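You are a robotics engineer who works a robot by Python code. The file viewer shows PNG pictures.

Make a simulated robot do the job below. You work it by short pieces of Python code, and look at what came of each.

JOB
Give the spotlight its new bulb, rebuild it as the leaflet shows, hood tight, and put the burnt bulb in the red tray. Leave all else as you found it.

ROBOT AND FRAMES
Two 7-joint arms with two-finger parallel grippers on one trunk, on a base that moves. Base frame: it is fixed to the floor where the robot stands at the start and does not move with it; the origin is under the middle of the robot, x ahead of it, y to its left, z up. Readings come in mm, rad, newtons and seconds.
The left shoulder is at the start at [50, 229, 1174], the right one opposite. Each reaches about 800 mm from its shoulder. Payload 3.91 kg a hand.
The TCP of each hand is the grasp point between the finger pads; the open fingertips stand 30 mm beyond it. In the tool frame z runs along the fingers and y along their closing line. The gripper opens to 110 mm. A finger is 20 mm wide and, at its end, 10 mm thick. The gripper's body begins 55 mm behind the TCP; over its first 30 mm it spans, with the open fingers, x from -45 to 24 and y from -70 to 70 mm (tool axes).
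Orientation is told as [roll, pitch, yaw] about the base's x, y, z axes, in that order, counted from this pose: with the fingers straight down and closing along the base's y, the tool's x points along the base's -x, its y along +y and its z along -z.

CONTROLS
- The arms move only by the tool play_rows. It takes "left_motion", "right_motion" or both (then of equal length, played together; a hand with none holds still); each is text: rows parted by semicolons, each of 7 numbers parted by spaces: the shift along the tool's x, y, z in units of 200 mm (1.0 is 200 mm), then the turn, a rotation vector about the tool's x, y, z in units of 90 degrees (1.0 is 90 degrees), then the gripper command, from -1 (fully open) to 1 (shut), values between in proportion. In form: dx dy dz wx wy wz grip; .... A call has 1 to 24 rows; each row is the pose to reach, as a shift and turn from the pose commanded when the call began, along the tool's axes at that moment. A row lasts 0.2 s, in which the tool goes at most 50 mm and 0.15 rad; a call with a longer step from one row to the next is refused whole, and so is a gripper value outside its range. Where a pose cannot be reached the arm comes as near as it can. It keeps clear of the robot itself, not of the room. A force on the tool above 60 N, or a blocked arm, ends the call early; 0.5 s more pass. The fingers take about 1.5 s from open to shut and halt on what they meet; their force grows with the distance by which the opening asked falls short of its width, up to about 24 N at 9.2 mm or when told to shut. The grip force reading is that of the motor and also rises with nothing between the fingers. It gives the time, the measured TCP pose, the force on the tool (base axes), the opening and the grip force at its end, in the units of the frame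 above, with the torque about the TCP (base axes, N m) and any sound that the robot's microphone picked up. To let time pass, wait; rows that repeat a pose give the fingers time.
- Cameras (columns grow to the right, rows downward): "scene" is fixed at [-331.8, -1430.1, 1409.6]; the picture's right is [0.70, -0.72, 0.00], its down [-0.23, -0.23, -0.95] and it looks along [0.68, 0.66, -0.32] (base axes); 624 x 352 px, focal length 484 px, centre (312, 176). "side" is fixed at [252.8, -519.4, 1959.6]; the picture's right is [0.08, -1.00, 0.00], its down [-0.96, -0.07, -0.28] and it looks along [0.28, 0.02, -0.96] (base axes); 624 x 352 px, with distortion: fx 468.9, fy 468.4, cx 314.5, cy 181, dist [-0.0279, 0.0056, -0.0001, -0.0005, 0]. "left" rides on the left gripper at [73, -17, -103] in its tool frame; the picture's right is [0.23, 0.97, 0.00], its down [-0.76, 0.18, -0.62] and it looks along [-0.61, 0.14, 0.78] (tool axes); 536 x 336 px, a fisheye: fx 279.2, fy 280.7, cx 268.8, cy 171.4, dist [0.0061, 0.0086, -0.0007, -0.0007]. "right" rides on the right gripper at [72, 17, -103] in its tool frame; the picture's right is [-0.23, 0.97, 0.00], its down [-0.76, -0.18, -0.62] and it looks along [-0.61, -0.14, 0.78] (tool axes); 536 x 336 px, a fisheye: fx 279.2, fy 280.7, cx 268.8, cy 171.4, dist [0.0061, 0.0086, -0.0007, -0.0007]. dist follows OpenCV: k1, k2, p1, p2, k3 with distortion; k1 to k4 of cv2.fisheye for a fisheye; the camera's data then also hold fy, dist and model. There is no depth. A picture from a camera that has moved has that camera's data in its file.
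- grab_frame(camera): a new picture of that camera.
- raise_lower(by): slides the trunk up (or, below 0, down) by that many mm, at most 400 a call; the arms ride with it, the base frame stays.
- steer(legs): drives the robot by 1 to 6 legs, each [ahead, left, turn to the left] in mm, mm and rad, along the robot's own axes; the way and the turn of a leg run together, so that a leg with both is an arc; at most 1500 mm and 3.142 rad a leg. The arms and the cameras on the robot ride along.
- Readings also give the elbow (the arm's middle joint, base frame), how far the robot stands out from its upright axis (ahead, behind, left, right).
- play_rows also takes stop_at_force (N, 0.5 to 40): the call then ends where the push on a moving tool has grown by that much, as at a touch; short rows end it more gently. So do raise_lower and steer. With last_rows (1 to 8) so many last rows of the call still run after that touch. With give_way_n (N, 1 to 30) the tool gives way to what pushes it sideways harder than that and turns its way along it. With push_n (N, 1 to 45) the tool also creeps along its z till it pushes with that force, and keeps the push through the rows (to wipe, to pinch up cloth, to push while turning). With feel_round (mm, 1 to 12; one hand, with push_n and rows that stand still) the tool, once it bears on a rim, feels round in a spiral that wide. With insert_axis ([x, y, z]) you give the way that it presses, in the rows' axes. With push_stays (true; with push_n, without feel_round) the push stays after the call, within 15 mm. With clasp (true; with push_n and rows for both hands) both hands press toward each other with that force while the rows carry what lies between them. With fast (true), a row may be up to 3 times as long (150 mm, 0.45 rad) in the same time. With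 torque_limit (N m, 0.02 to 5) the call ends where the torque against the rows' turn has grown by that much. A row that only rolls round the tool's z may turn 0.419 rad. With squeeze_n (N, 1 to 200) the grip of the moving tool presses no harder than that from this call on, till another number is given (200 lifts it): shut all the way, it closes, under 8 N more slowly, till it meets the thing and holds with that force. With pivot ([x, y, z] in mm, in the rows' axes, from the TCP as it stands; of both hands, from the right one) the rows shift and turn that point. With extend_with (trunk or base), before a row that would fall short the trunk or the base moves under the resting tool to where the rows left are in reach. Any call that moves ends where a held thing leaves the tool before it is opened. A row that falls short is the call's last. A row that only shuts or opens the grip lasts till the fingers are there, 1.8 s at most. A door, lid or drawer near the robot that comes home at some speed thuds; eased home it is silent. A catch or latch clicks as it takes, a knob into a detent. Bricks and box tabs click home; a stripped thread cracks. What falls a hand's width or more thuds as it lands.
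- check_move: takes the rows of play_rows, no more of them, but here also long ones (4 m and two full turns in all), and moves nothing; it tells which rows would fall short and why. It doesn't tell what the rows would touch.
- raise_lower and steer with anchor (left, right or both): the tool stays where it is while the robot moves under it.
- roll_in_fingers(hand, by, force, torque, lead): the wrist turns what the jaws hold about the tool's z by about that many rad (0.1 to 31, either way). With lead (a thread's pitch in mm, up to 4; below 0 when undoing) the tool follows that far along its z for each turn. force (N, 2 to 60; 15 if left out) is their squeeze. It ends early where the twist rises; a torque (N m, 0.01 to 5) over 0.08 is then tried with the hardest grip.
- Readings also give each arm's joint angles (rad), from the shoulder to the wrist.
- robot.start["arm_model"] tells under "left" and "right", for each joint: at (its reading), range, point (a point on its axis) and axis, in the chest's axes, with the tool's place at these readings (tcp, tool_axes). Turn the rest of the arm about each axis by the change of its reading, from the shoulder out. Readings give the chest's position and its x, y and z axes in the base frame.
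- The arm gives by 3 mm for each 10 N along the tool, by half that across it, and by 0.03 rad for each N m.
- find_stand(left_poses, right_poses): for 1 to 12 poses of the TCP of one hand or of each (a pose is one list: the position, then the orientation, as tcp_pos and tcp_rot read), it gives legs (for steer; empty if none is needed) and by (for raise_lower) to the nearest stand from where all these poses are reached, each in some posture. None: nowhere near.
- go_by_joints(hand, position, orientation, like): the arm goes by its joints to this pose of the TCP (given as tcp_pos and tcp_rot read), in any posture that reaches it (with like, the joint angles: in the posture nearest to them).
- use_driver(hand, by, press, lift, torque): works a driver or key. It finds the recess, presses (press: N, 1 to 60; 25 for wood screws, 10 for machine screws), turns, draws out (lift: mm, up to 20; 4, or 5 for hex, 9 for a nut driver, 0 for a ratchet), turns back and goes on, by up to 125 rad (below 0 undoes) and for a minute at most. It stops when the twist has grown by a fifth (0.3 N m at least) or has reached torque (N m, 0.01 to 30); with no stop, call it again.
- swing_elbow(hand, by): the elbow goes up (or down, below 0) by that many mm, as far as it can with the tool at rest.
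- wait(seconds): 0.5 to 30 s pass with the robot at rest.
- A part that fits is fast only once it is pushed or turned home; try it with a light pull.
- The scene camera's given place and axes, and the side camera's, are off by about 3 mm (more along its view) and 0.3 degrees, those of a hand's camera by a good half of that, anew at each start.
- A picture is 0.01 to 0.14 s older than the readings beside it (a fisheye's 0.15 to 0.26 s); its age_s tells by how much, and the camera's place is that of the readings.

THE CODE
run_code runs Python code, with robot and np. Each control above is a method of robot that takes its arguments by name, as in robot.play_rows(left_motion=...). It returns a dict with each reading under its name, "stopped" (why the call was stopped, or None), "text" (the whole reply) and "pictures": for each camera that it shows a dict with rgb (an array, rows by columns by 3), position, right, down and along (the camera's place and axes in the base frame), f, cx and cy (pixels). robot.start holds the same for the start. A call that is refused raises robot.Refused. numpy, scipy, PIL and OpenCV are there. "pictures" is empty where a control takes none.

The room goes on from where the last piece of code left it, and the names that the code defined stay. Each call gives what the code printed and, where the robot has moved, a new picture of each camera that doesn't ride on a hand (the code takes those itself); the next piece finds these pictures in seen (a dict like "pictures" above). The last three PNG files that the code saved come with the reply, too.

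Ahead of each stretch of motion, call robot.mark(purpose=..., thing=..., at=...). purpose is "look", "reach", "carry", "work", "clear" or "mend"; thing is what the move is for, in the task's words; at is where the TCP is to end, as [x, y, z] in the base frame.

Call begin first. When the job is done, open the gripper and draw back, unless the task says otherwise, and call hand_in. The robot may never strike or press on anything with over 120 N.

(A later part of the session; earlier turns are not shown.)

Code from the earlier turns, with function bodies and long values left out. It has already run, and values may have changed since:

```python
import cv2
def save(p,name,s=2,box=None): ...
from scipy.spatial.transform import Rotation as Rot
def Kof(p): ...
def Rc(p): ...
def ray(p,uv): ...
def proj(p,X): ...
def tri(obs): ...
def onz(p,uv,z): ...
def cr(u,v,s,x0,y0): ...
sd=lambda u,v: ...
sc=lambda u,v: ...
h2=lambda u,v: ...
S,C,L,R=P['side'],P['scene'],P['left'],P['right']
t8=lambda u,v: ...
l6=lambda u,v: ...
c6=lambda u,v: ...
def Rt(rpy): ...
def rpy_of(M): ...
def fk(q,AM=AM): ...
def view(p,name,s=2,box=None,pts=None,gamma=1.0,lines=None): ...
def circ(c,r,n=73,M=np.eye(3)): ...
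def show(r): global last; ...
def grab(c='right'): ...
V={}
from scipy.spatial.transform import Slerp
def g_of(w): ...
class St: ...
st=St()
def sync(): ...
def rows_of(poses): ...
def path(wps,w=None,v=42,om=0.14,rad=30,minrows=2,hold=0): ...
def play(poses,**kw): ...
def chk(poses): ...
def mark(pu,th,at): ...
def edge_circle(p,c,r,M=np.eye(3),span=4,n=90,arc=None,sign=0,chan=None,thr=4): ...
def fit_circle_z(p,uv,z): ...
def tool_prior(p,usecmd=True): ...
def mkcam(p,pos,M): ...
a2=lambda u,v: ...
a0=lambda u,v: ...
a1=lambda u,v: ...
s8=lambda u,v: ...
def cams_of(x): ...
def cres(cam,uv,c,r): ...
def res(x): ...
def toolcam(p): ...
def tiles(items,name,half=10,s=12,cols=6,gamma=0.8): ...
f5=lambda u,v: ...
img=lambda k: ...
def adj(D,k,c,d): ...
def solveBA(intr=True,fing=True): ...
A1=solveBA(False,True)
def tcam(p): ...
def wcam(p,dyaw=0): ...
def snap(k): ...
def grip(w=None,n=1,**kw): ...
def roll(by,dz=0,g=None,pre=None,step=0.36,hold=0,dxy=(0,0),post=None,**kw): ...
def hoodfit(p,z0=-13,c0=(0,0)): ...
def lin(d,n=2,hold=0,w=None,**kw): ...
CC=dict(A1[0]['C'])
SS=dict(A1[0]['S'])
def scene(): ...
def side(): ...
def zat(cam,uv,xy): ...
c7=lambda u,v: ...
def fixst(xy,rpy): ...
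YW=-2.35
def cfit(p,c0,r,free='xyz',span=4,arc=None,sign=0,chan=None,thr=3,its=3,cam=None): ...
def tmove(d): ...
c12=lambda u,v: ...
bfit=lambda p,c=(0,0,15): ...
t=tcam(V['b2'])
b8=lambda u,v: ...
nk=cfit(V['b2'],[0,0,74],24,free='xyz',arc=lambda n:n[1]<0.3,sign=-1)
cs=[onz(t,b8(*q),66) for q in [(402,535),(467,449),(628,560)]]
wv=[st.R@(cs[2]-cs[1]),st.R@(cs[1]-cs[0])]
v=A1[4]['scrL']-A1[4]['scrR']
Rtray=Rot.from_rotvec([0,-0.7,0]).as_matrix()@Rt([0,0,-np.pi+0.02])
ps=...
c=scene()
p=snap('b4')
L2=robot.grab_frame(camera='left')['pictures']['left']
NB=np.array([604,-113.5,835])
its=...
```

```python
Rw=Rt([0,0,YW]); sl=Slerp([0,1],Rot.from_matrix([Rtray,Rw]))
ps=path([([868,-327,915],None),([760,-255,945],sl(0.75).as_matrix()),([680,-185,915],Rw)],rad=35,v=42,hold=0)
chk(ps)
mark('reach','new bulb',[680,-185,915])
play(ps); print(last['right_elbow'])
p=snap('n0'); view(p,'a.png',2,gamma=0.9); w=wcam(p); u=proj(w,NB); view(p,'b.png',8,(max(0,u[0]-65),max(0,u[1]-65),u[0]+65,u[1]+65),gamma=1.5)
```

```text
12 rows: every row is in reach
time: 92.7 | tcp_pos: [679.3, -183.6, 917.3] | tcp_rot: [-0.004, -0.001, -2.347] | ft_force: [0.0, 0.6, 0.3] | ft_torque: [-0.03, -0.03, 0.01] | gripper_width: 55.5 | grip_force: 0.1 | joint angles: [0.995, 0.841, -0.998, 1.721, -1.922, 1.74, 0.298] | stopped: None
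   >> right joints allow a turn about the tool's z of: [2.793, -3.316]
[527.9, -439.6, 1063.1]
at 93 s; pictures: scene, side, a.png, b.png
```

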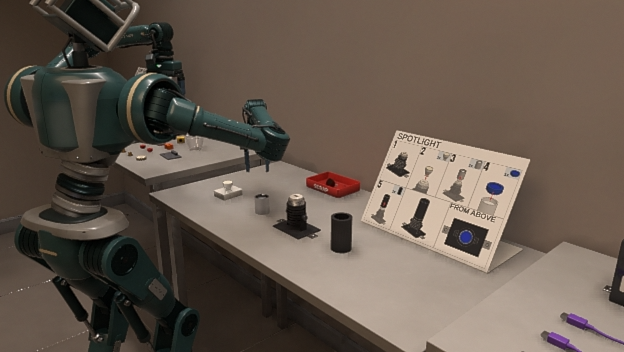

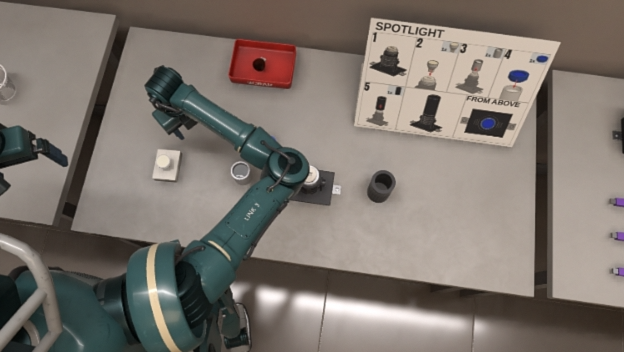

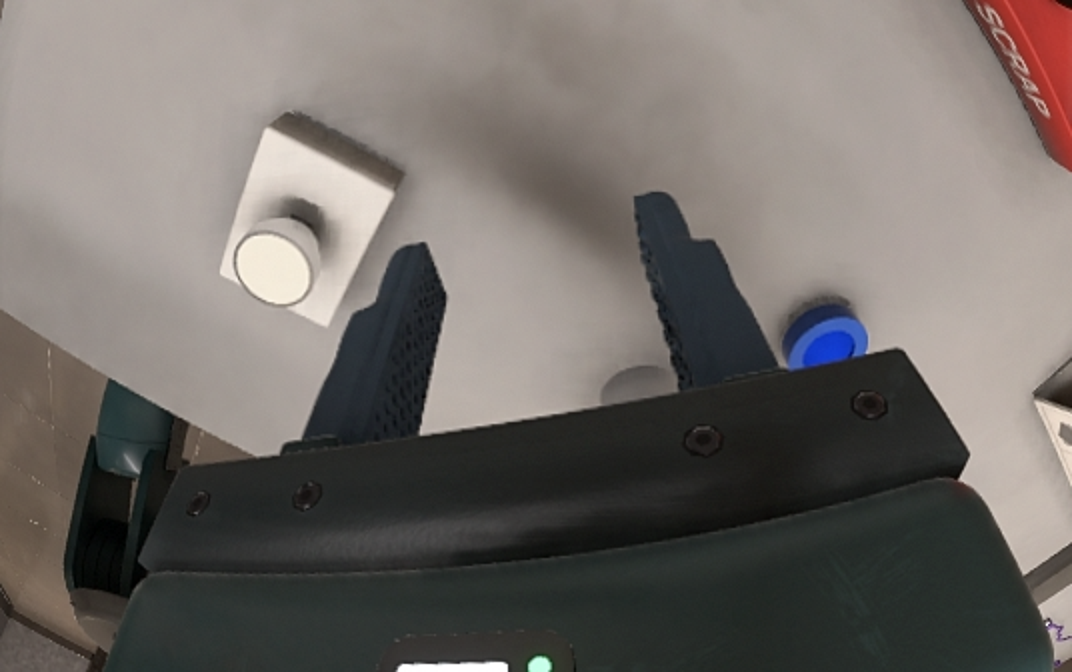

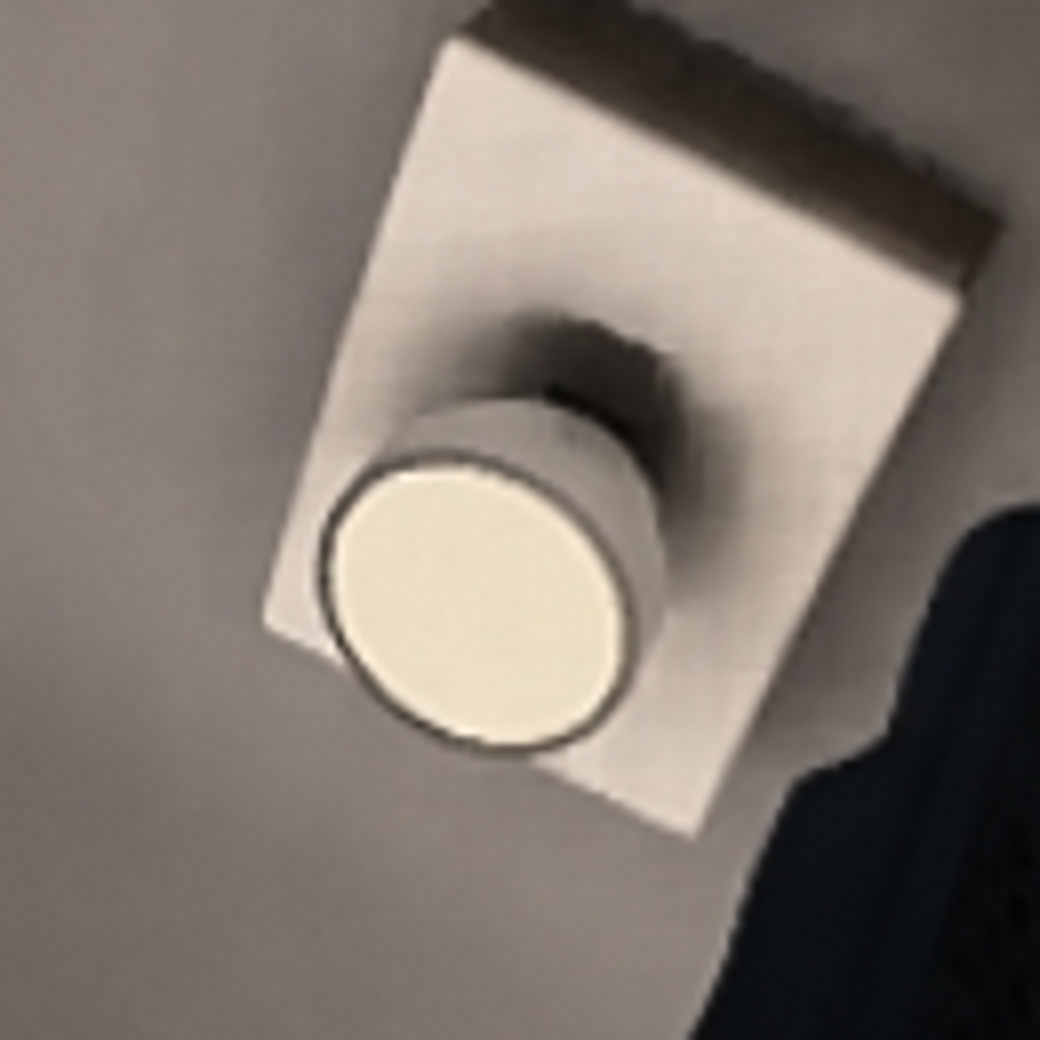

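```python
w=wcam(p)
for z in (846,848,850): print(cfit(p,[604,-113.5,z],15.6,free='xyr',sign=-1,cam=w,span=6))
mark('reach','new bulb',[604,-113.5,888])
play(path([([612,-121,900],None),([604,-113.5,888],None)],w=50,rad=15,v=30,hold=1)); print(last['right_elbow'])
p=snap('n1'); view(p,'a.png',2,gamma=0.9)
t=tcam(p); view(t,'b.png',8,(205,30,335,170),gamma=1.5,lines=[circ([0,0,41],17)])
print(tool_prior(p,False)[0])
for z in (39,41,43): print(cfit(p,[0,0,z],15.6,free='xyr',sign=-1,span=6))
```

```text
(array([ 600.53, -113.09,  846.  ,   15.88]), 0.11, 90)
(array([ 602.17, -113.46,  848.  ,   15.69]), 0.11, 90)
(array([ 603.81, -113.83,  850.  ,   15.51]), 0.11, 90)
time: 94.3 | tcp_pos: [602.8, -112.9, 888.1] | tcp_rot: [-0.003, -0.001, -2.347] | ft_force: [0.5, 0.9, 0.4] | ft_torque: [-0.02, 0.0, 0.04] | gripper_width: 49.7 | grip_force: 0.1 | joint angles: [0.93, 0.695, -1.082, 1.883, -2.014, 1.751, 0.585] | stopped: None
   >> right joints allow a turn about the tool's z of: [2.443, -3.665]
[529.4, -402.6, 1032.7]
[ 603.34851895 -111.98599773  888.16608923]
(array([-0.07, -3.57, 39.  , 16.87]), 0.16, 73)
(array([ 0.8 , -1.89, 41.  , 16.56]), 0.72, 65)
(array([-0.05, -2.28, 43.  , 16.73]), 0.65, 66)
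at 94 s; pictures: scene, side, a.png, b.png
```

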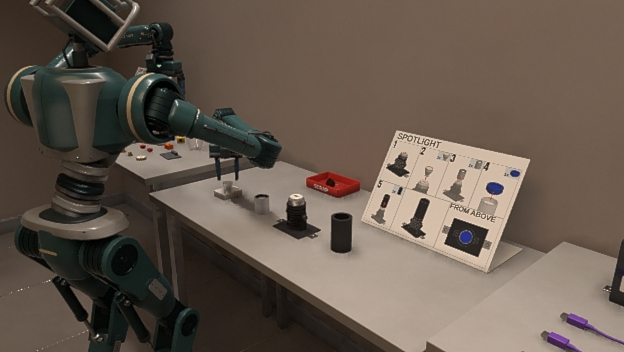

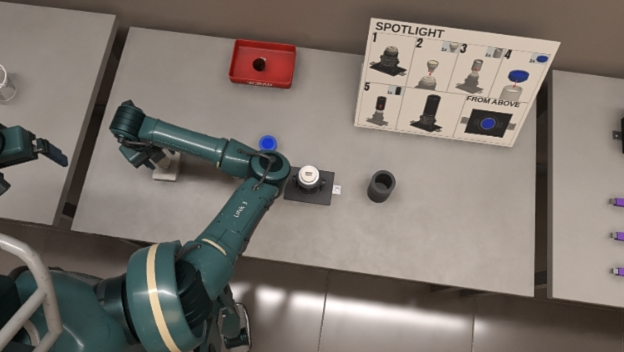

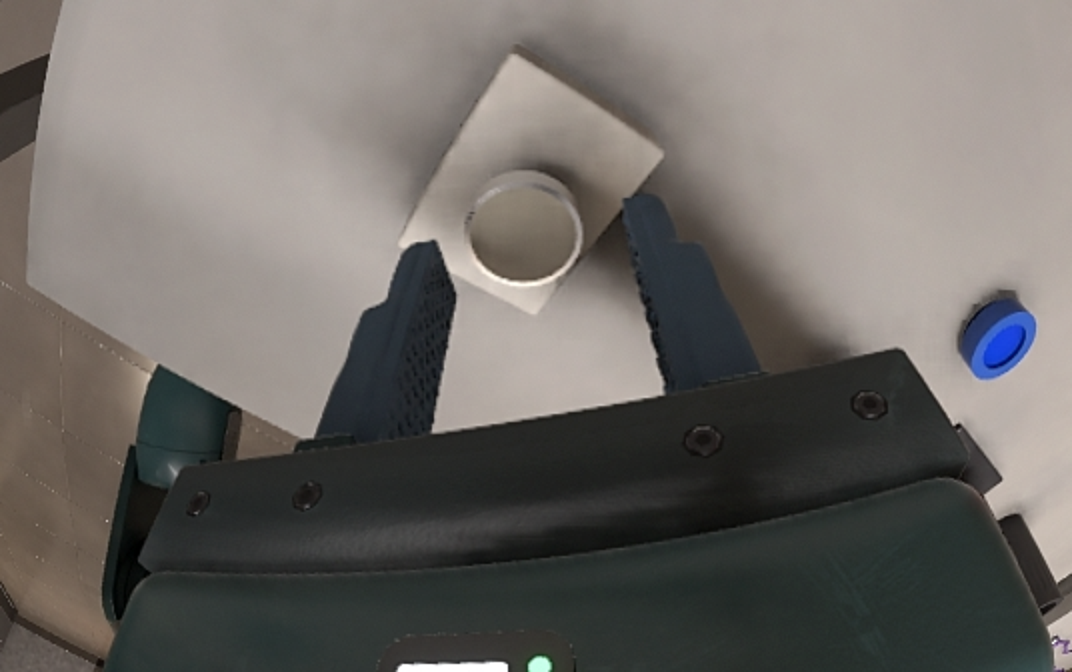

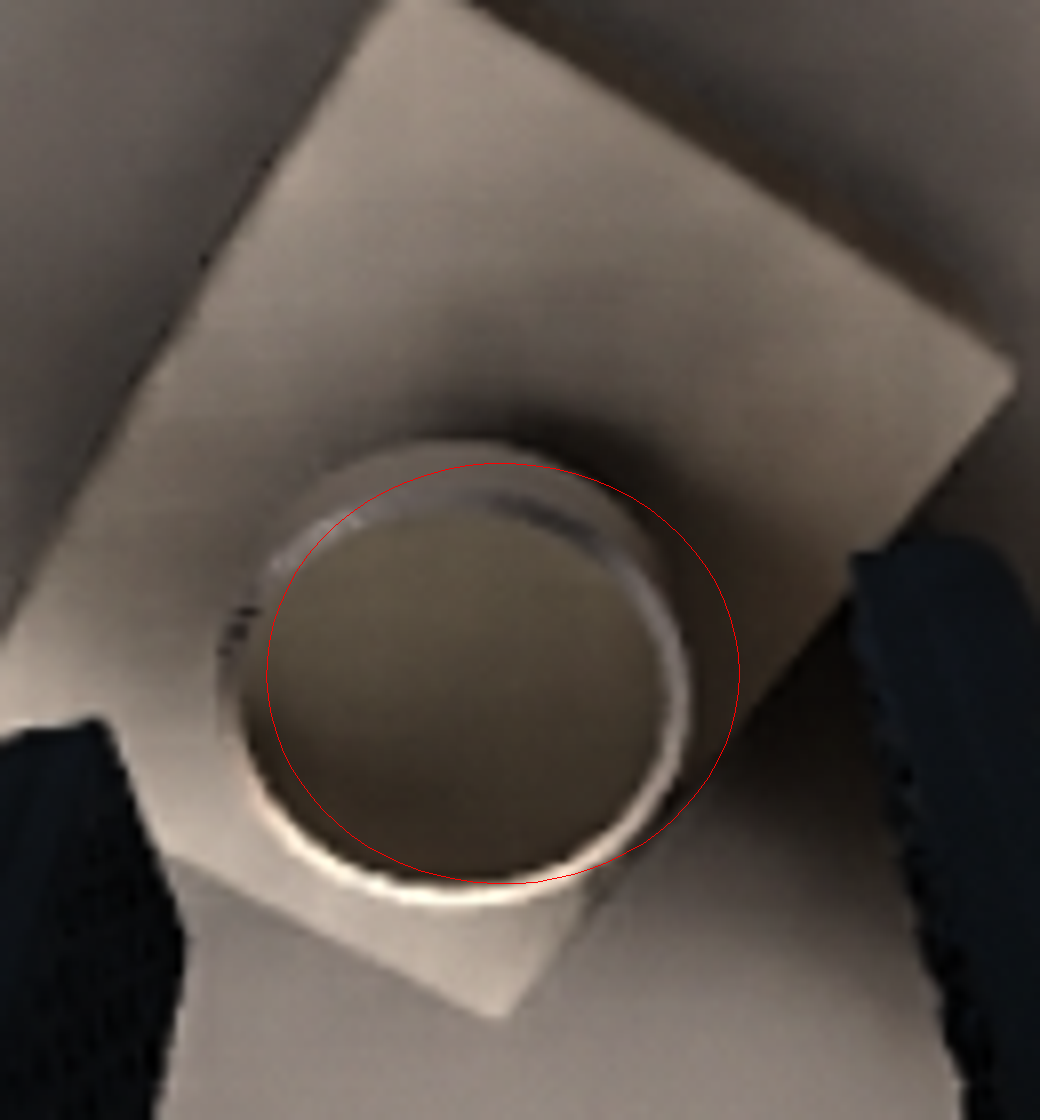

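```python
s_=side(); view(s_,'c.png',14,(275,150,345,210),gamma=1.0)
nfit=lambda p,c:cfit(p,c,15.5,sign=1,span=3,chan=[-.3,0,1.3])
f=nfit(p,[-0.7,-3.6,40]); print(f)
tg=tmove([-0.7,-3.2,25.5])
mark('reach','new bulb',tg)
play(path([(tg,None)],w=44,v=12,hold=1)); print(last['right_elbow'])
p=snap('n2'); print(nfit(p,[0,0,14.5]),cfit(p,[0,0,14.5],17,sign=-1,span=2,arc=lambda n:n[1]>0),tool_prior(p,False)[0],st.p)
view(tcam(p),'a.png',8,(205,30,335,180),gamma=1.0,lines=[circ([0,0,14.5],17)])
```

```text
(array([-1.27, -3.97, 41.38, 15.5 ]), 0.12, 78)
time: 95.7 | tcp_pos: [599.9, -110.1, 863.4] | tcp_rot: [-0.003, -0.001, -2.347] | ft_force: [0.2, 0.2, 0.7] | ft_torque: [0.01, -0.01, 0.0] | gripper_width: 43.6 | grip_force: 0.0 | joint angles: [0.894, 0.686, -1.11, 1.857, -2.059, 1.7, 0.574] | stopped: None
   >> right joints allow a turn about the tool's z of: [2.618, -3.665]
[524.9, -397.6, 1022.6]
(array([ 0.05,  0.76, 14.2 , 15.5 ]), 0.12, 90) (array([ 1.63,  1.13, 11.88, 17.  ]), 0.12, 47) [ 601.18479978 -110.37301392  862.6001806 ] [ 601.23138612 -111.7493495   862.5       ]
at 96 s; pictures: scene, side, c.png, a.png
```

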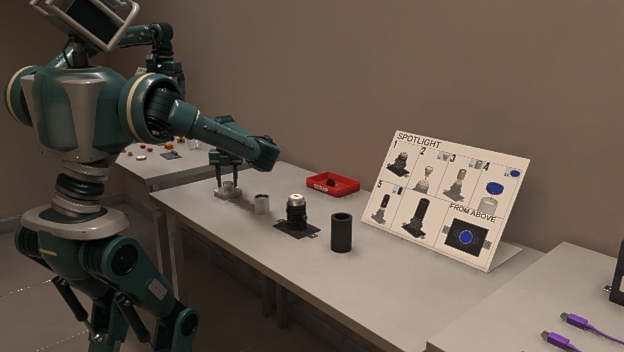

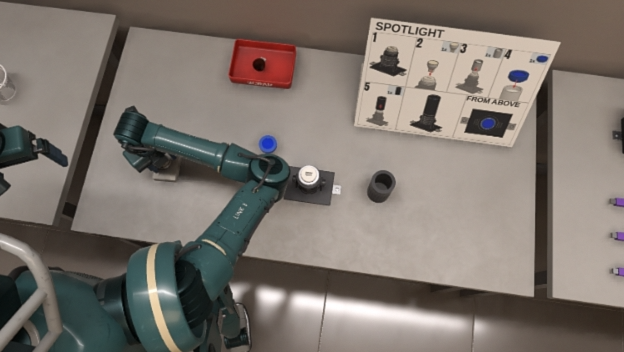

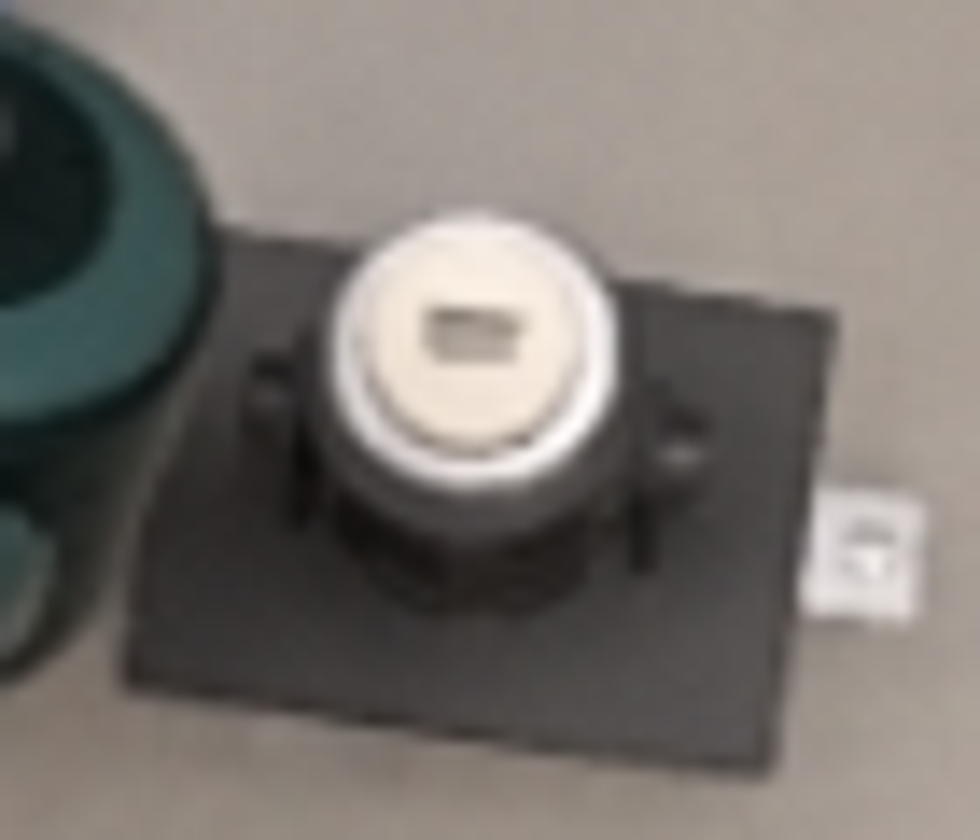

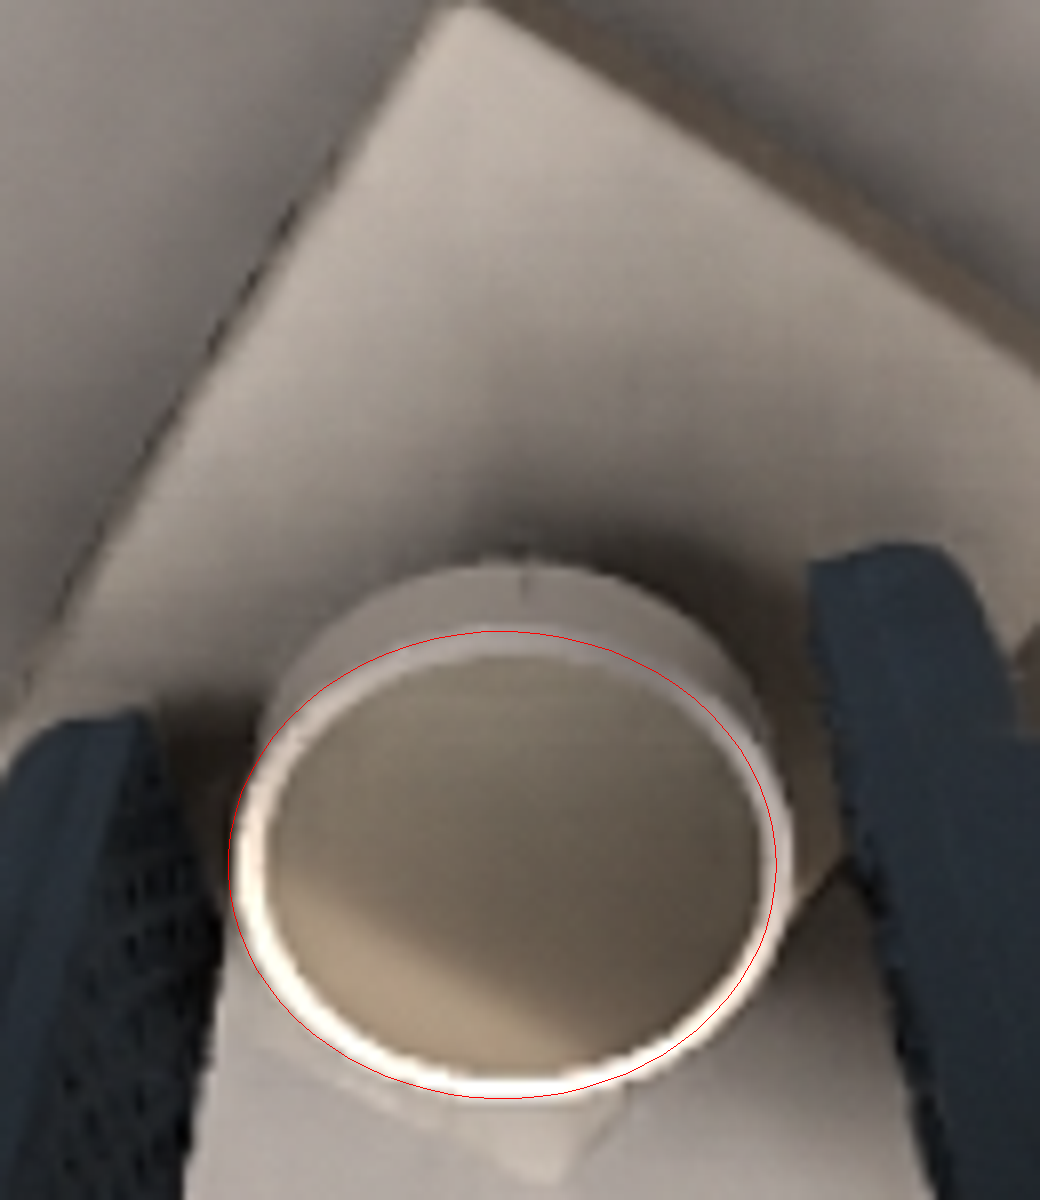

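```python
play([(tmove([0,0.6,0]),st.R,g_of(40)),(tmove([0,0.6,0]),st.R,1.0)],squeeze_n=18)
p=snap('n3'); print(nfit(p,[0,0,14.5])); NGRIP=(st.p.copy(),st.R.copy())
mark('carry','new bulb',st.p+[0,0,40])
r=lin([0,0,40],n=8,stop_at_force=12)
p=snap('n4'); print(nfit(p,[0,0,14.5]))
view(p,'a.png',7,(185,0,345,175),gamma=1.2)
L3=robot.grab_frame(camera='left')['pictures']['left']; view(L3,'b.png',2)
c=scene(); view(c,'c.png',12,(195,140,265,210),gamma=0.8)
```

```text
time: 96.7 | tcp_pos: [602.9, -113.1, 862.5] | tcp_rot: [-0.003, -0.001, -2.347] | ft_force: [-0.5, 0.6, 0.5] | ft_torque: [0.0, 0.0, -0.01] | gripper_width: 33.5 | grip_force: 15.6 | joint angles: [0.892, 0.689, -1.11, 1.857, -2.058, 1.698, 0.572] | stopped: None
   >> right joints allow a turn about the tool's z of: [2.618, -3.665]
(array([-0.68, -0.07, 13.7 , 15.5 ]), 0.12, 83)
time: 98.7 | tcp_pos: [602.4, -112.4, 902.9] | tcp_rot: [-0.003, -0.001, -2.347] | ft_force: [-0.3, -1.1, 0.0] | ft_torque: [-0.01, 0.0, -0.03] | gripper_width: 33.5 | grip_force: 15.2 | joint angles: [0.955, 0.695, -1.068, 1.901, -1.988, 1.782, 0.6] | stopped: None
   >> right joints allow a turn about the tool's z of: [2.443, -3.665]
(array([-0.77, -0.08, 13.84, 15.5 ]), 0.13, 82)
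at 99 s; pictures: scene, side, a.png, b.png, c.png
```

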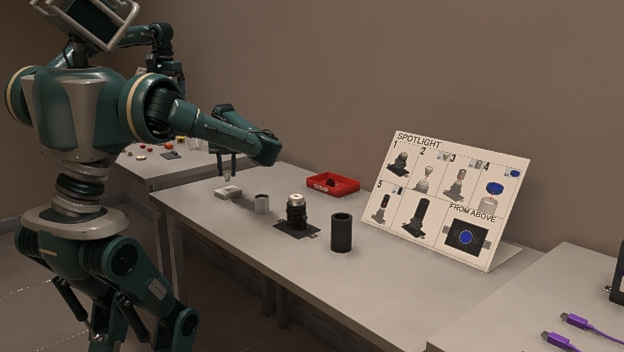

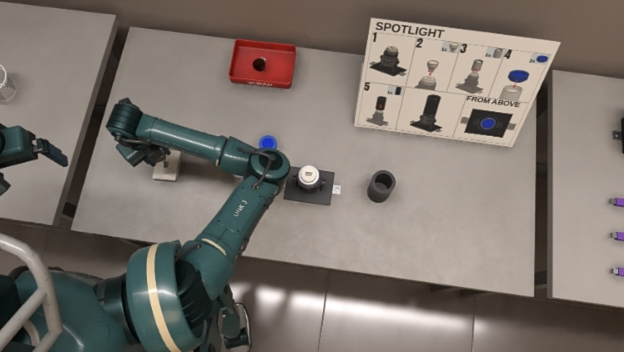

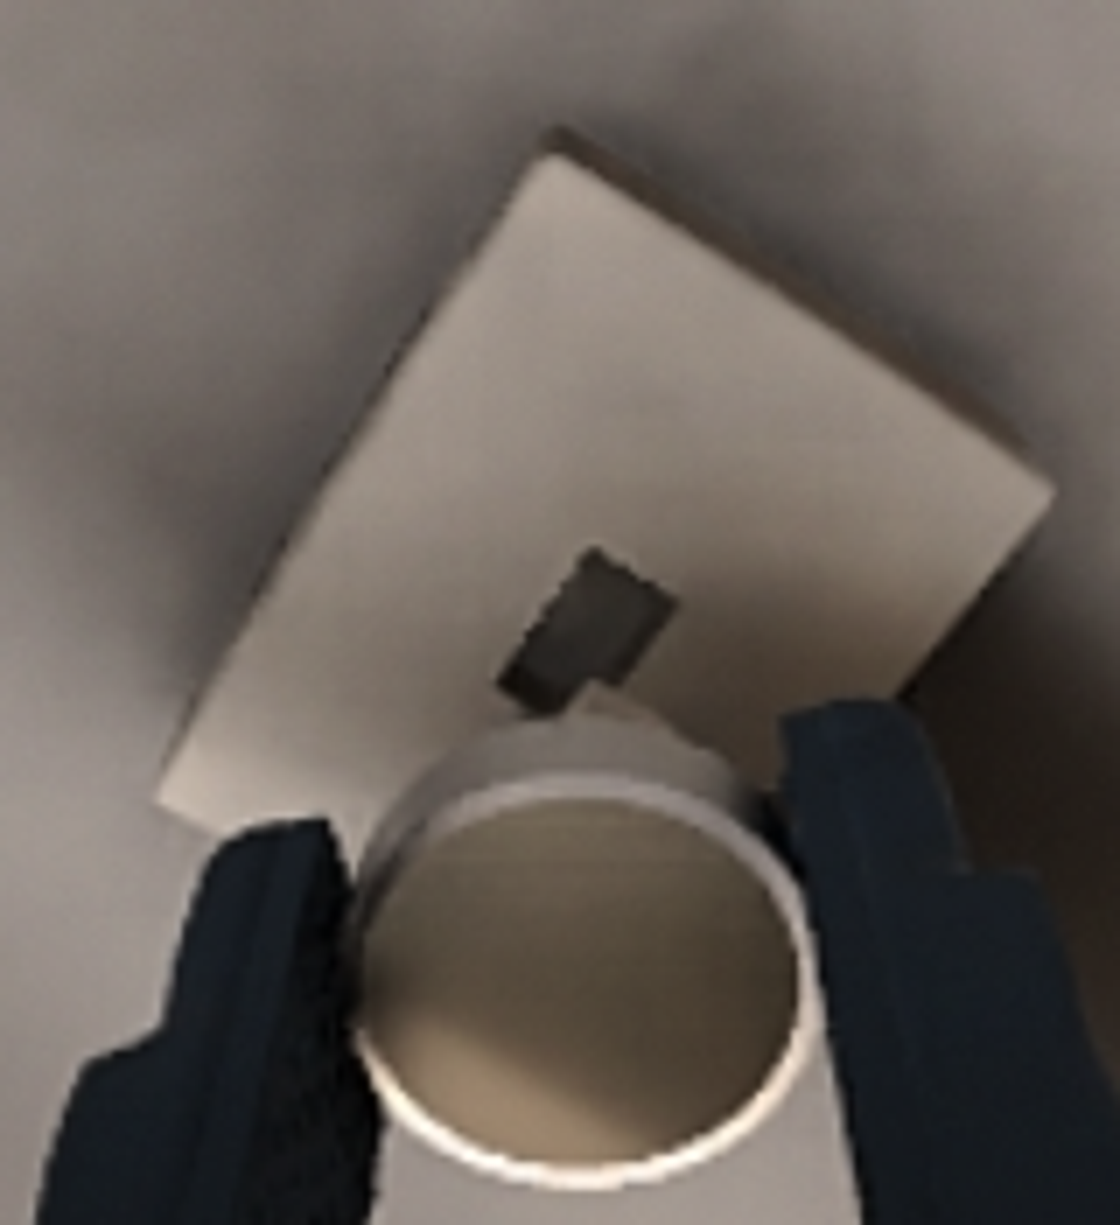

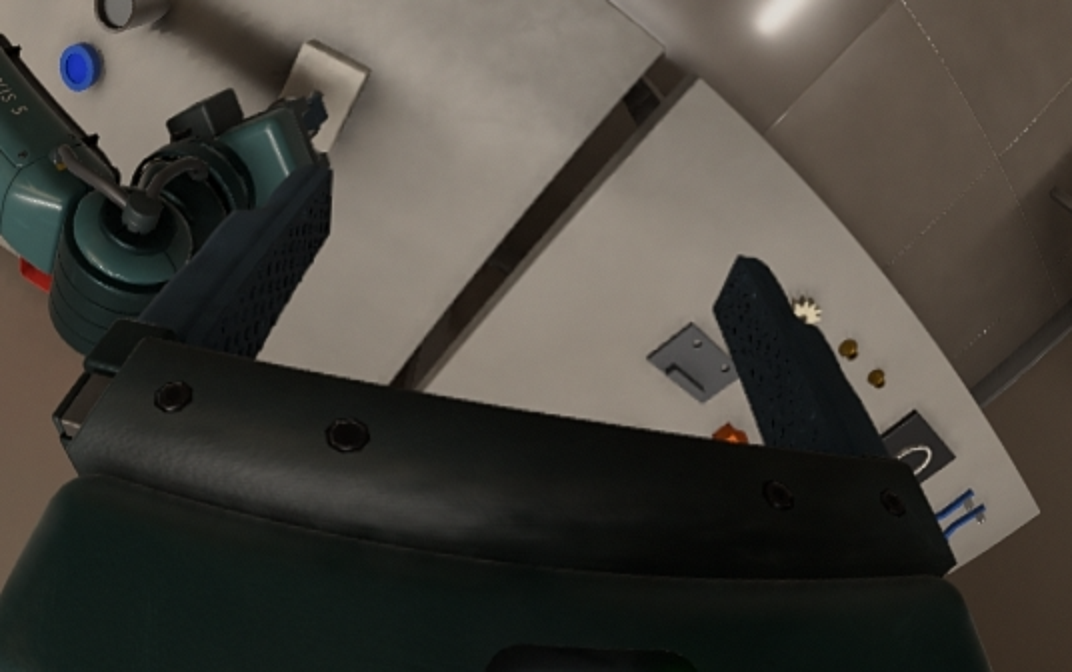

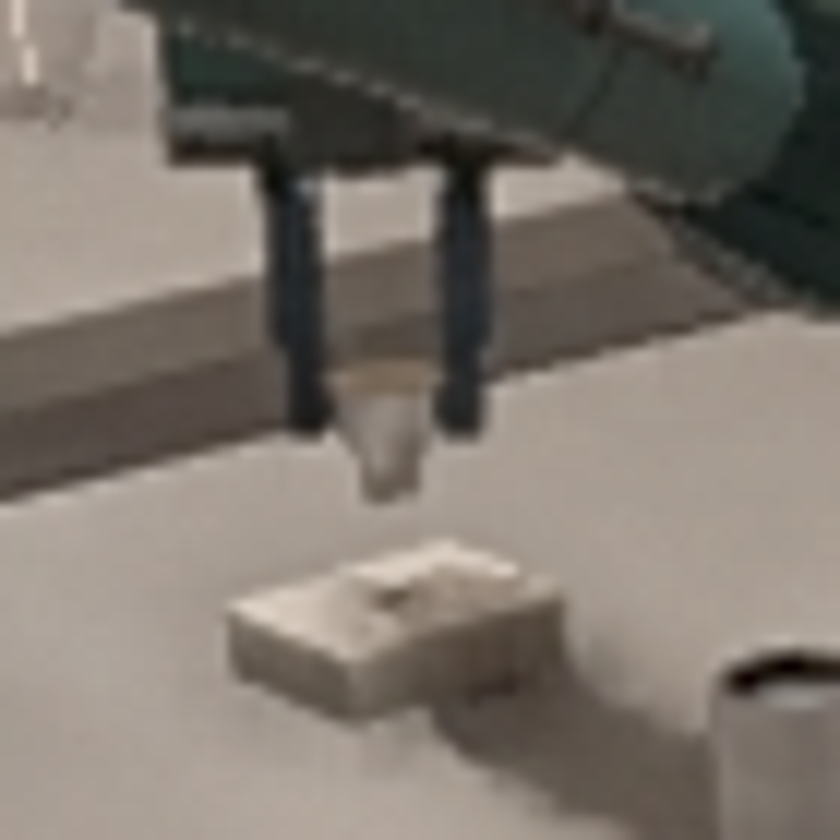

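```python
from scipy.ndimage import map_coordinates
def edge_line(t,a,b,span=2.5,n=30,chan=None):
    g=t['rgb'].astype(float).mean(2); a=np.array(a);b=np.array(b); out=[]
    for s in np.linspace(0.12,0.88,n):
        u=proj(t,a+(b-a)*s); tg=proj(t,a+(b-a)*(s+.01))-u; nn=np.array([tg[1],-tg[0]])/np.linalg.norm(tg)
        ss=np.arange(-span,span+.01,.1); q=u+ss[:,None]*nn; v=map_coordinates(g,[q[:,1],q[:,0]],order=3); d=abs(v[10:]-v[:-10]); i=d.argmax()
        o,dd=ray(t,q[i+5]); out.append(o+dd*(a[2]-o[2])/dd[2])
    X=np.array(out)[:,:2]; l=cv2.fitLine(X.astype(np.float32),cv2.DIST_HUBER,0.1,0.001,0.001).ravel().astype(float)
    return l
t=tcam(V['n4']); n7=lambda u,v:cr(u,v,7,185,0); zb=82
B=[onz(t,n7(*q),zb) for q in [(157,800),(550,150),(1058,488),(905,690)]]; print(B,np.linalg.norm(B[1]-B[0]),np.linalg.norm(B[2]-B[1]))
for a,b in zip(B[:-1],B[1:]):
    l=edge_line(t,a,b); print('block edge angle in tool',np.arctan2(l[1],l[0])%np.pi)
Sx=[onz(t,n7(*q),zb) for q in [(494,684),(593,543),(681,601)]]; print(Sx,(Sx[0]+Sx[2])/2,np.linalg.norm(Sx[1]-Sx[0]),np.linalg.norm(Sx[2]-Sx[1]))
for a,b in zip(Sx[:-1],Sx[1:]):
    l=edge_line(t,a,b,span=2); print('slot edge',np.arctan2(l[1],l[0])%np.pi)
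print('new base corner',onz(t,n7(592,679),52))
t2=tcam(V['b2']); print('old base corner',onz(t2,b8(455,535),52))
for a,b in zip(cs[:-1],cs[1:]):
    l=edge_line(t2,a,b,span=2); print('socket slot edge',np.arctan2(l[1],l[0])%np.pi)
print('old top',cfit(V['b2'],[0,0,15],15.5,sign=1,span=2,chan=[1,0,-.5]))
tiles([(V['n4'],(268,98),'new'),(V['b2'],(268,98),'old'),(V['b3'],(268,98),'old tray')],'a.png',half=22,s=12,cols=3,gamma=1.0)
```

```text
[array([ -8.5, -48.4,  82. ]), array([47.1,  8.1, 82. ]), array([ 4.6, 49.4, 82. ]), array([-14.3,  30.9,  82. ])] 79.26922479752152 59.26162333247377
block edge angle in tool 0.7955665186251759
block edge angle in tool 2.3753720185348524
block edge angle in tool 0.8013641096538832
[array([ -4.5, -10.1,  82. ]), array([ 8.1,  3.1, 82. ]), array([ 0.1, 10.3, 82. ])] [-2.2  0.1 82. ] 18.24828759089466 10.762899237658969
slot edge 0.8005707676997293
slot edge 2.3498218015174785
new base corner [ 6.4  2.5 52. ]
old base corner [ 7.5 -1.9 52. ]
socket slot edge 0.848185108506834
socket slot edge 2.4300491546736733
old top (array([-1.09, -0.13, 16.33, 15.5 ]), 0.12, 55)
at 99 s; pictures: a.png
```

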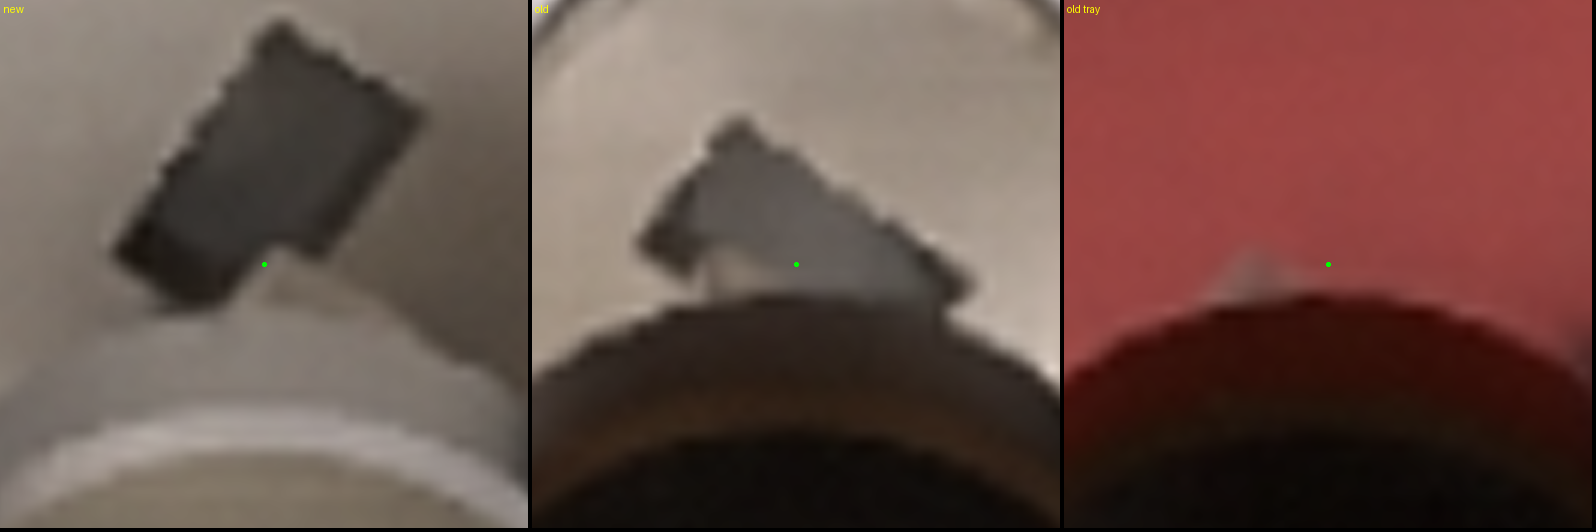

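```python
Y2=YW+1.517
ps=path([([598,-190,968],[0,0,YW+0.35]),([579,-455,982],[0,0,Y2-0.1]),([577.8,-481,970],[0,0,Y2])],rad=40,v=36,hold=2)
chk(ps)
mark('carry','new bulb',[577.8,-481,948])
play(ps); print(last['right_elbow'])
p=snap('n5'); print(nfit(p,[0,0,14.5]),tool_prior(p,False)[0])
nkfit=lambda p,z:cfit(p,[0,0,z],24,free='xyz',arc=lambda n:n[1]<0.3,sign=-1)
print('neck',nkfit(p,74))
view(p,'a.png',8,(205,30,335,170),gamma=1.0)
c=scene(); view(c,'b.png',12,(268,150,325,215),gamma=0.7)
```

```text
15 rows: every row is in reach
time: 101.7 | tcp_pos: [577.7, -481.6, 970.1] | tcp_rot: [0.002, -0.003, -0.833] | ft_force: [0.3, -0.7, -0.2] | ft_torque: [0.0, 0.01, -0.01] | gripper_width: 33.5 | grip_force: 15.9 | joint angles: [0.887, 1.932, -1.117, 2.032, -1.456, 1.292, -1.82] | stopped: None
   >> right joints allow a turn about the tool's z of: [4.887, -1.047]
[313.7, -599.7, 1240.3]
(array([ 4.57,  0.69,  6.06, 15.5 ]), 0.49, 58) [ 578.82299561 -481.22979269  970.04405197]
neck (array([-1.19, -0.18, 73.89, 24.  ]), 0.2, 50)
at 102 s; pictures: scene, side, a.png, b.png
```

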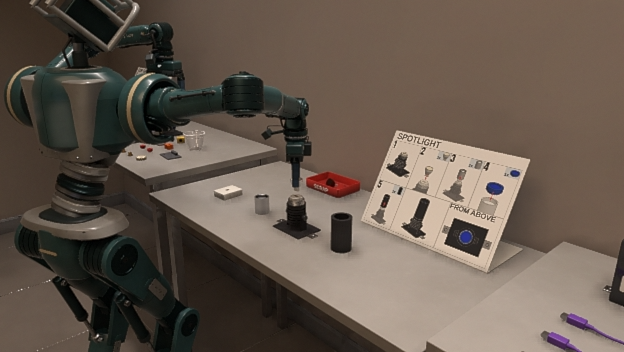

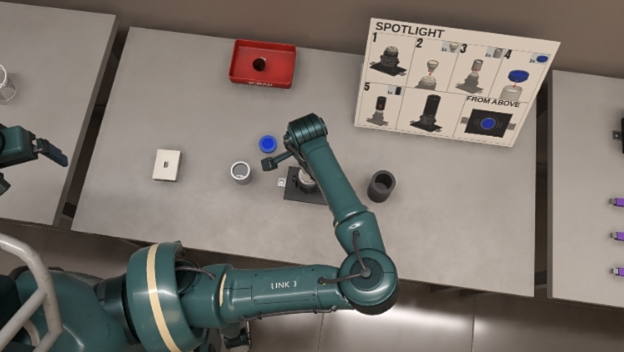

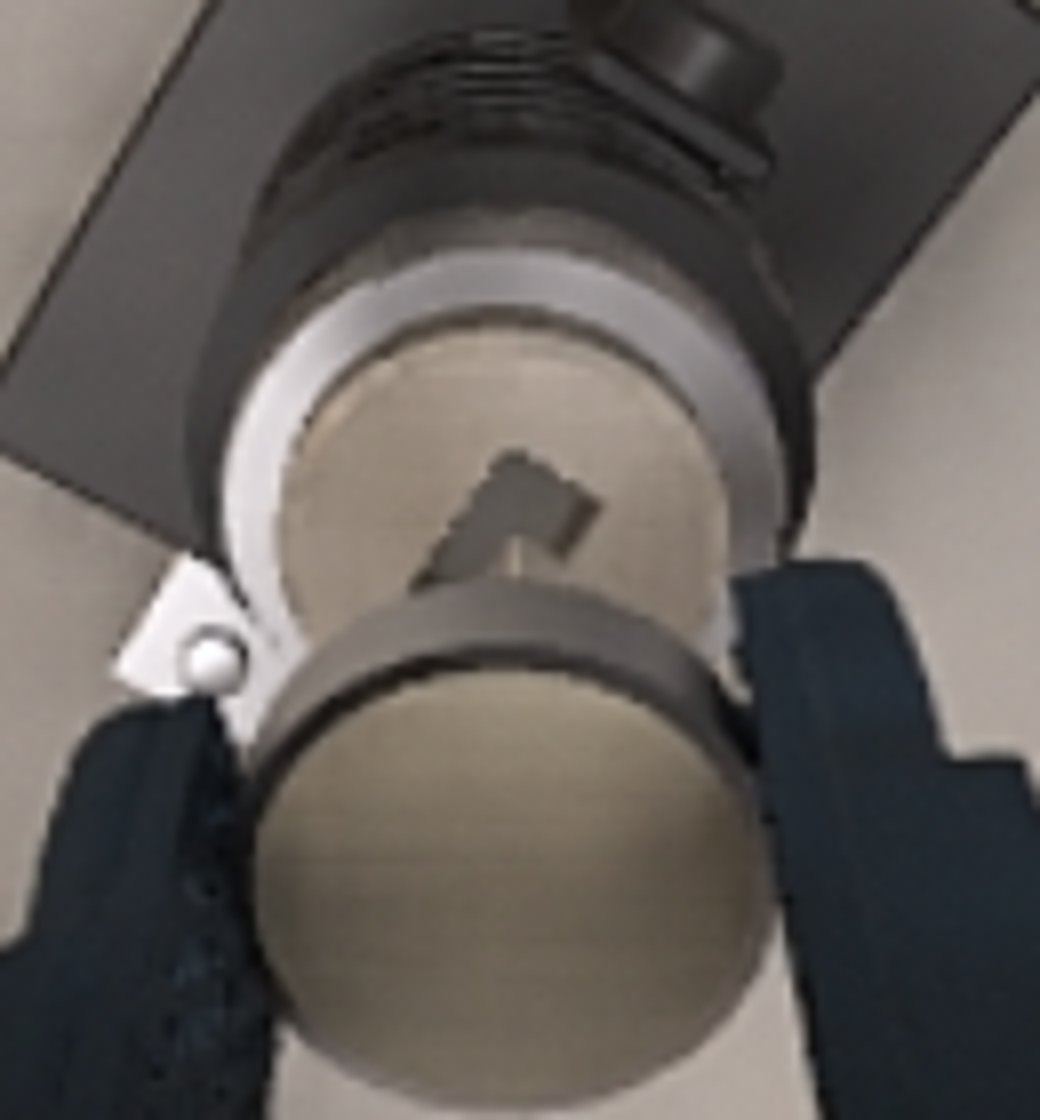

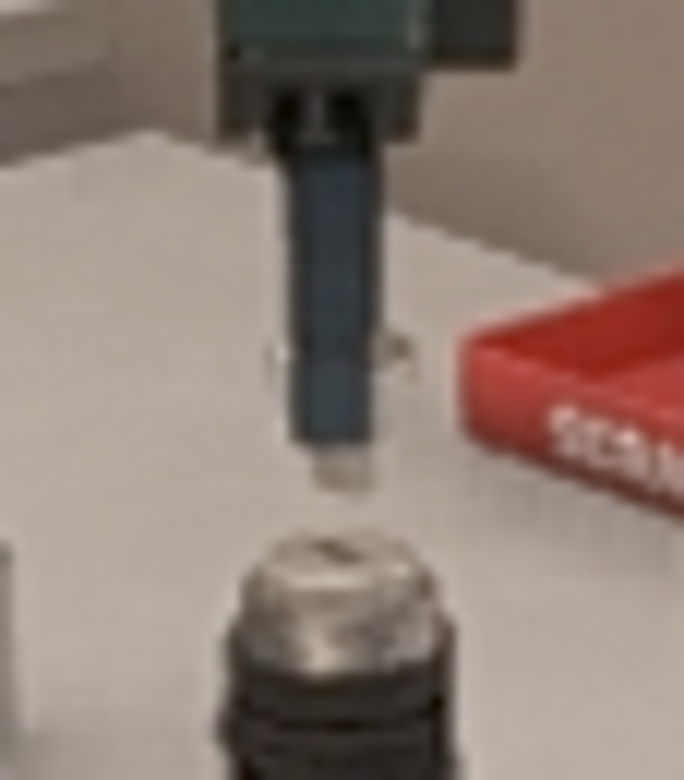

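```python
t=tcam(p)
for zs in (63,65,67):
    c5=[onz(t,b8(*q),zs) for q in [(408,588),(513,447),(604,503)]]; print(zs,c5,(c5[0]+c5[2])/2)
for a,b in zip(c5[:-1],c5[1:]):
    l=edge_line(t,a,b,span=2); print('socket slot edge',np.arctan2(l[1],l[0])%np.pi)
print('base corner',[onz(t,b8(516,537),z) for z in (50,52,54)])
for k in ('b1','b2','n5'):
    z={'b1':52,'b2':76,'n5':74}[k]; n=nkfit(V[k],z); print(k,n,cfit(V[k],[*n[0][:2],z],24,free='xyr',arc=lambda n:n[1]<0.1,sign=-1))
```

```text
63 [array([-0.7, -8.1, 63. ]), array([ 9.3,  2.9, 63. ]), array([ 3. ,  8.9, 63. ])] [ 1.15  0.4  63.  ]
65 [array([-1.6, -8.4, 65. ]), array([ 8.5,  2.8, 65. ]), array([ 2.2,  8.8, 65. ])] [ 0.3  0.2 65. ]
67 [array([-2.4, -8.7, 67. ]), array([ 7.8,  2.6, 67. ]), array([ 1.3,  8.7, 67. ])] [-0.55  0.   67.  ]
socket slot edge 0.7988335920529299
socket slot edge 2.3843785742554138
base corner [array([ 7.2,  2.7, 50. ]), array([ 6.3,  2.5, 52. ]), array([ 5.5,  2.3, 54. ])]
b1 (array([-1.49,  0.46, 51.36, 24.  ]), 0.19, 37) (array([-1.94,  0.34, 52.  , 24.23]), 0.18, 34)
b2 (array([-1.48,  0.46, 75.83, 24.  ]), 0.1, 51) (array([-1.54,  0.44, 76.  , 24.02]), 0.1, 46)
n5 (array([-1.19, -0.18, 73.89, 24.  ]), 0.2, 50) (array([-1.41, -0.23, 74.  , 24.15]), 0.2, 45)
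at 102 s; pictures: none, as the robot has not moved
```

```python
b=tmove([0.9,-0.1,0]); NXY=b[:2].copy()
ps=[(np.array([*NXY,z]),st.R,st.g) for z in (966,962,959.5,957.5,955.5,953.5,951.5,949.5,947.5,945.5)]
r=play(ps,stop_at_force=3.5)
p=snap('n6'); print(tool_prior(p,False)[0]); z=last['right_tcp_pos'][2]-896; print('neck',nkfit(p,z))
view(p,'a.png',8,(205,30,335,170),gamma=1.0)
c=scene(); view(c,'b.png',12,(268,150,325,215),gamma=0.7)
```

```text
time: 104.0 | tcp_pos: [578.0, -479.4, 946.7] | tcp_rot: [0.002, -0.003, -0.836] | ft_force: [-0.6, -0.3, 0.8] | ft_torque: [-0.02, 0.04, -0.02] | gripper_width: 33.5 | grip_force: 15.9 | joint angles: [0.857, 1.911, -1.164, 2.028, -1.492, 1.225, -1.803] | stopped: None
   >> right joints allow a turn about the tool's z of: [4.712, -1.047]
[ 578.05756362 -479.89826365  946.77807161]
neck (array([-1.21, -0.08, 51.85, 24.  ]), 0.31, 43)
at 104 s; pictures: scene, side, a.png, b.png
```

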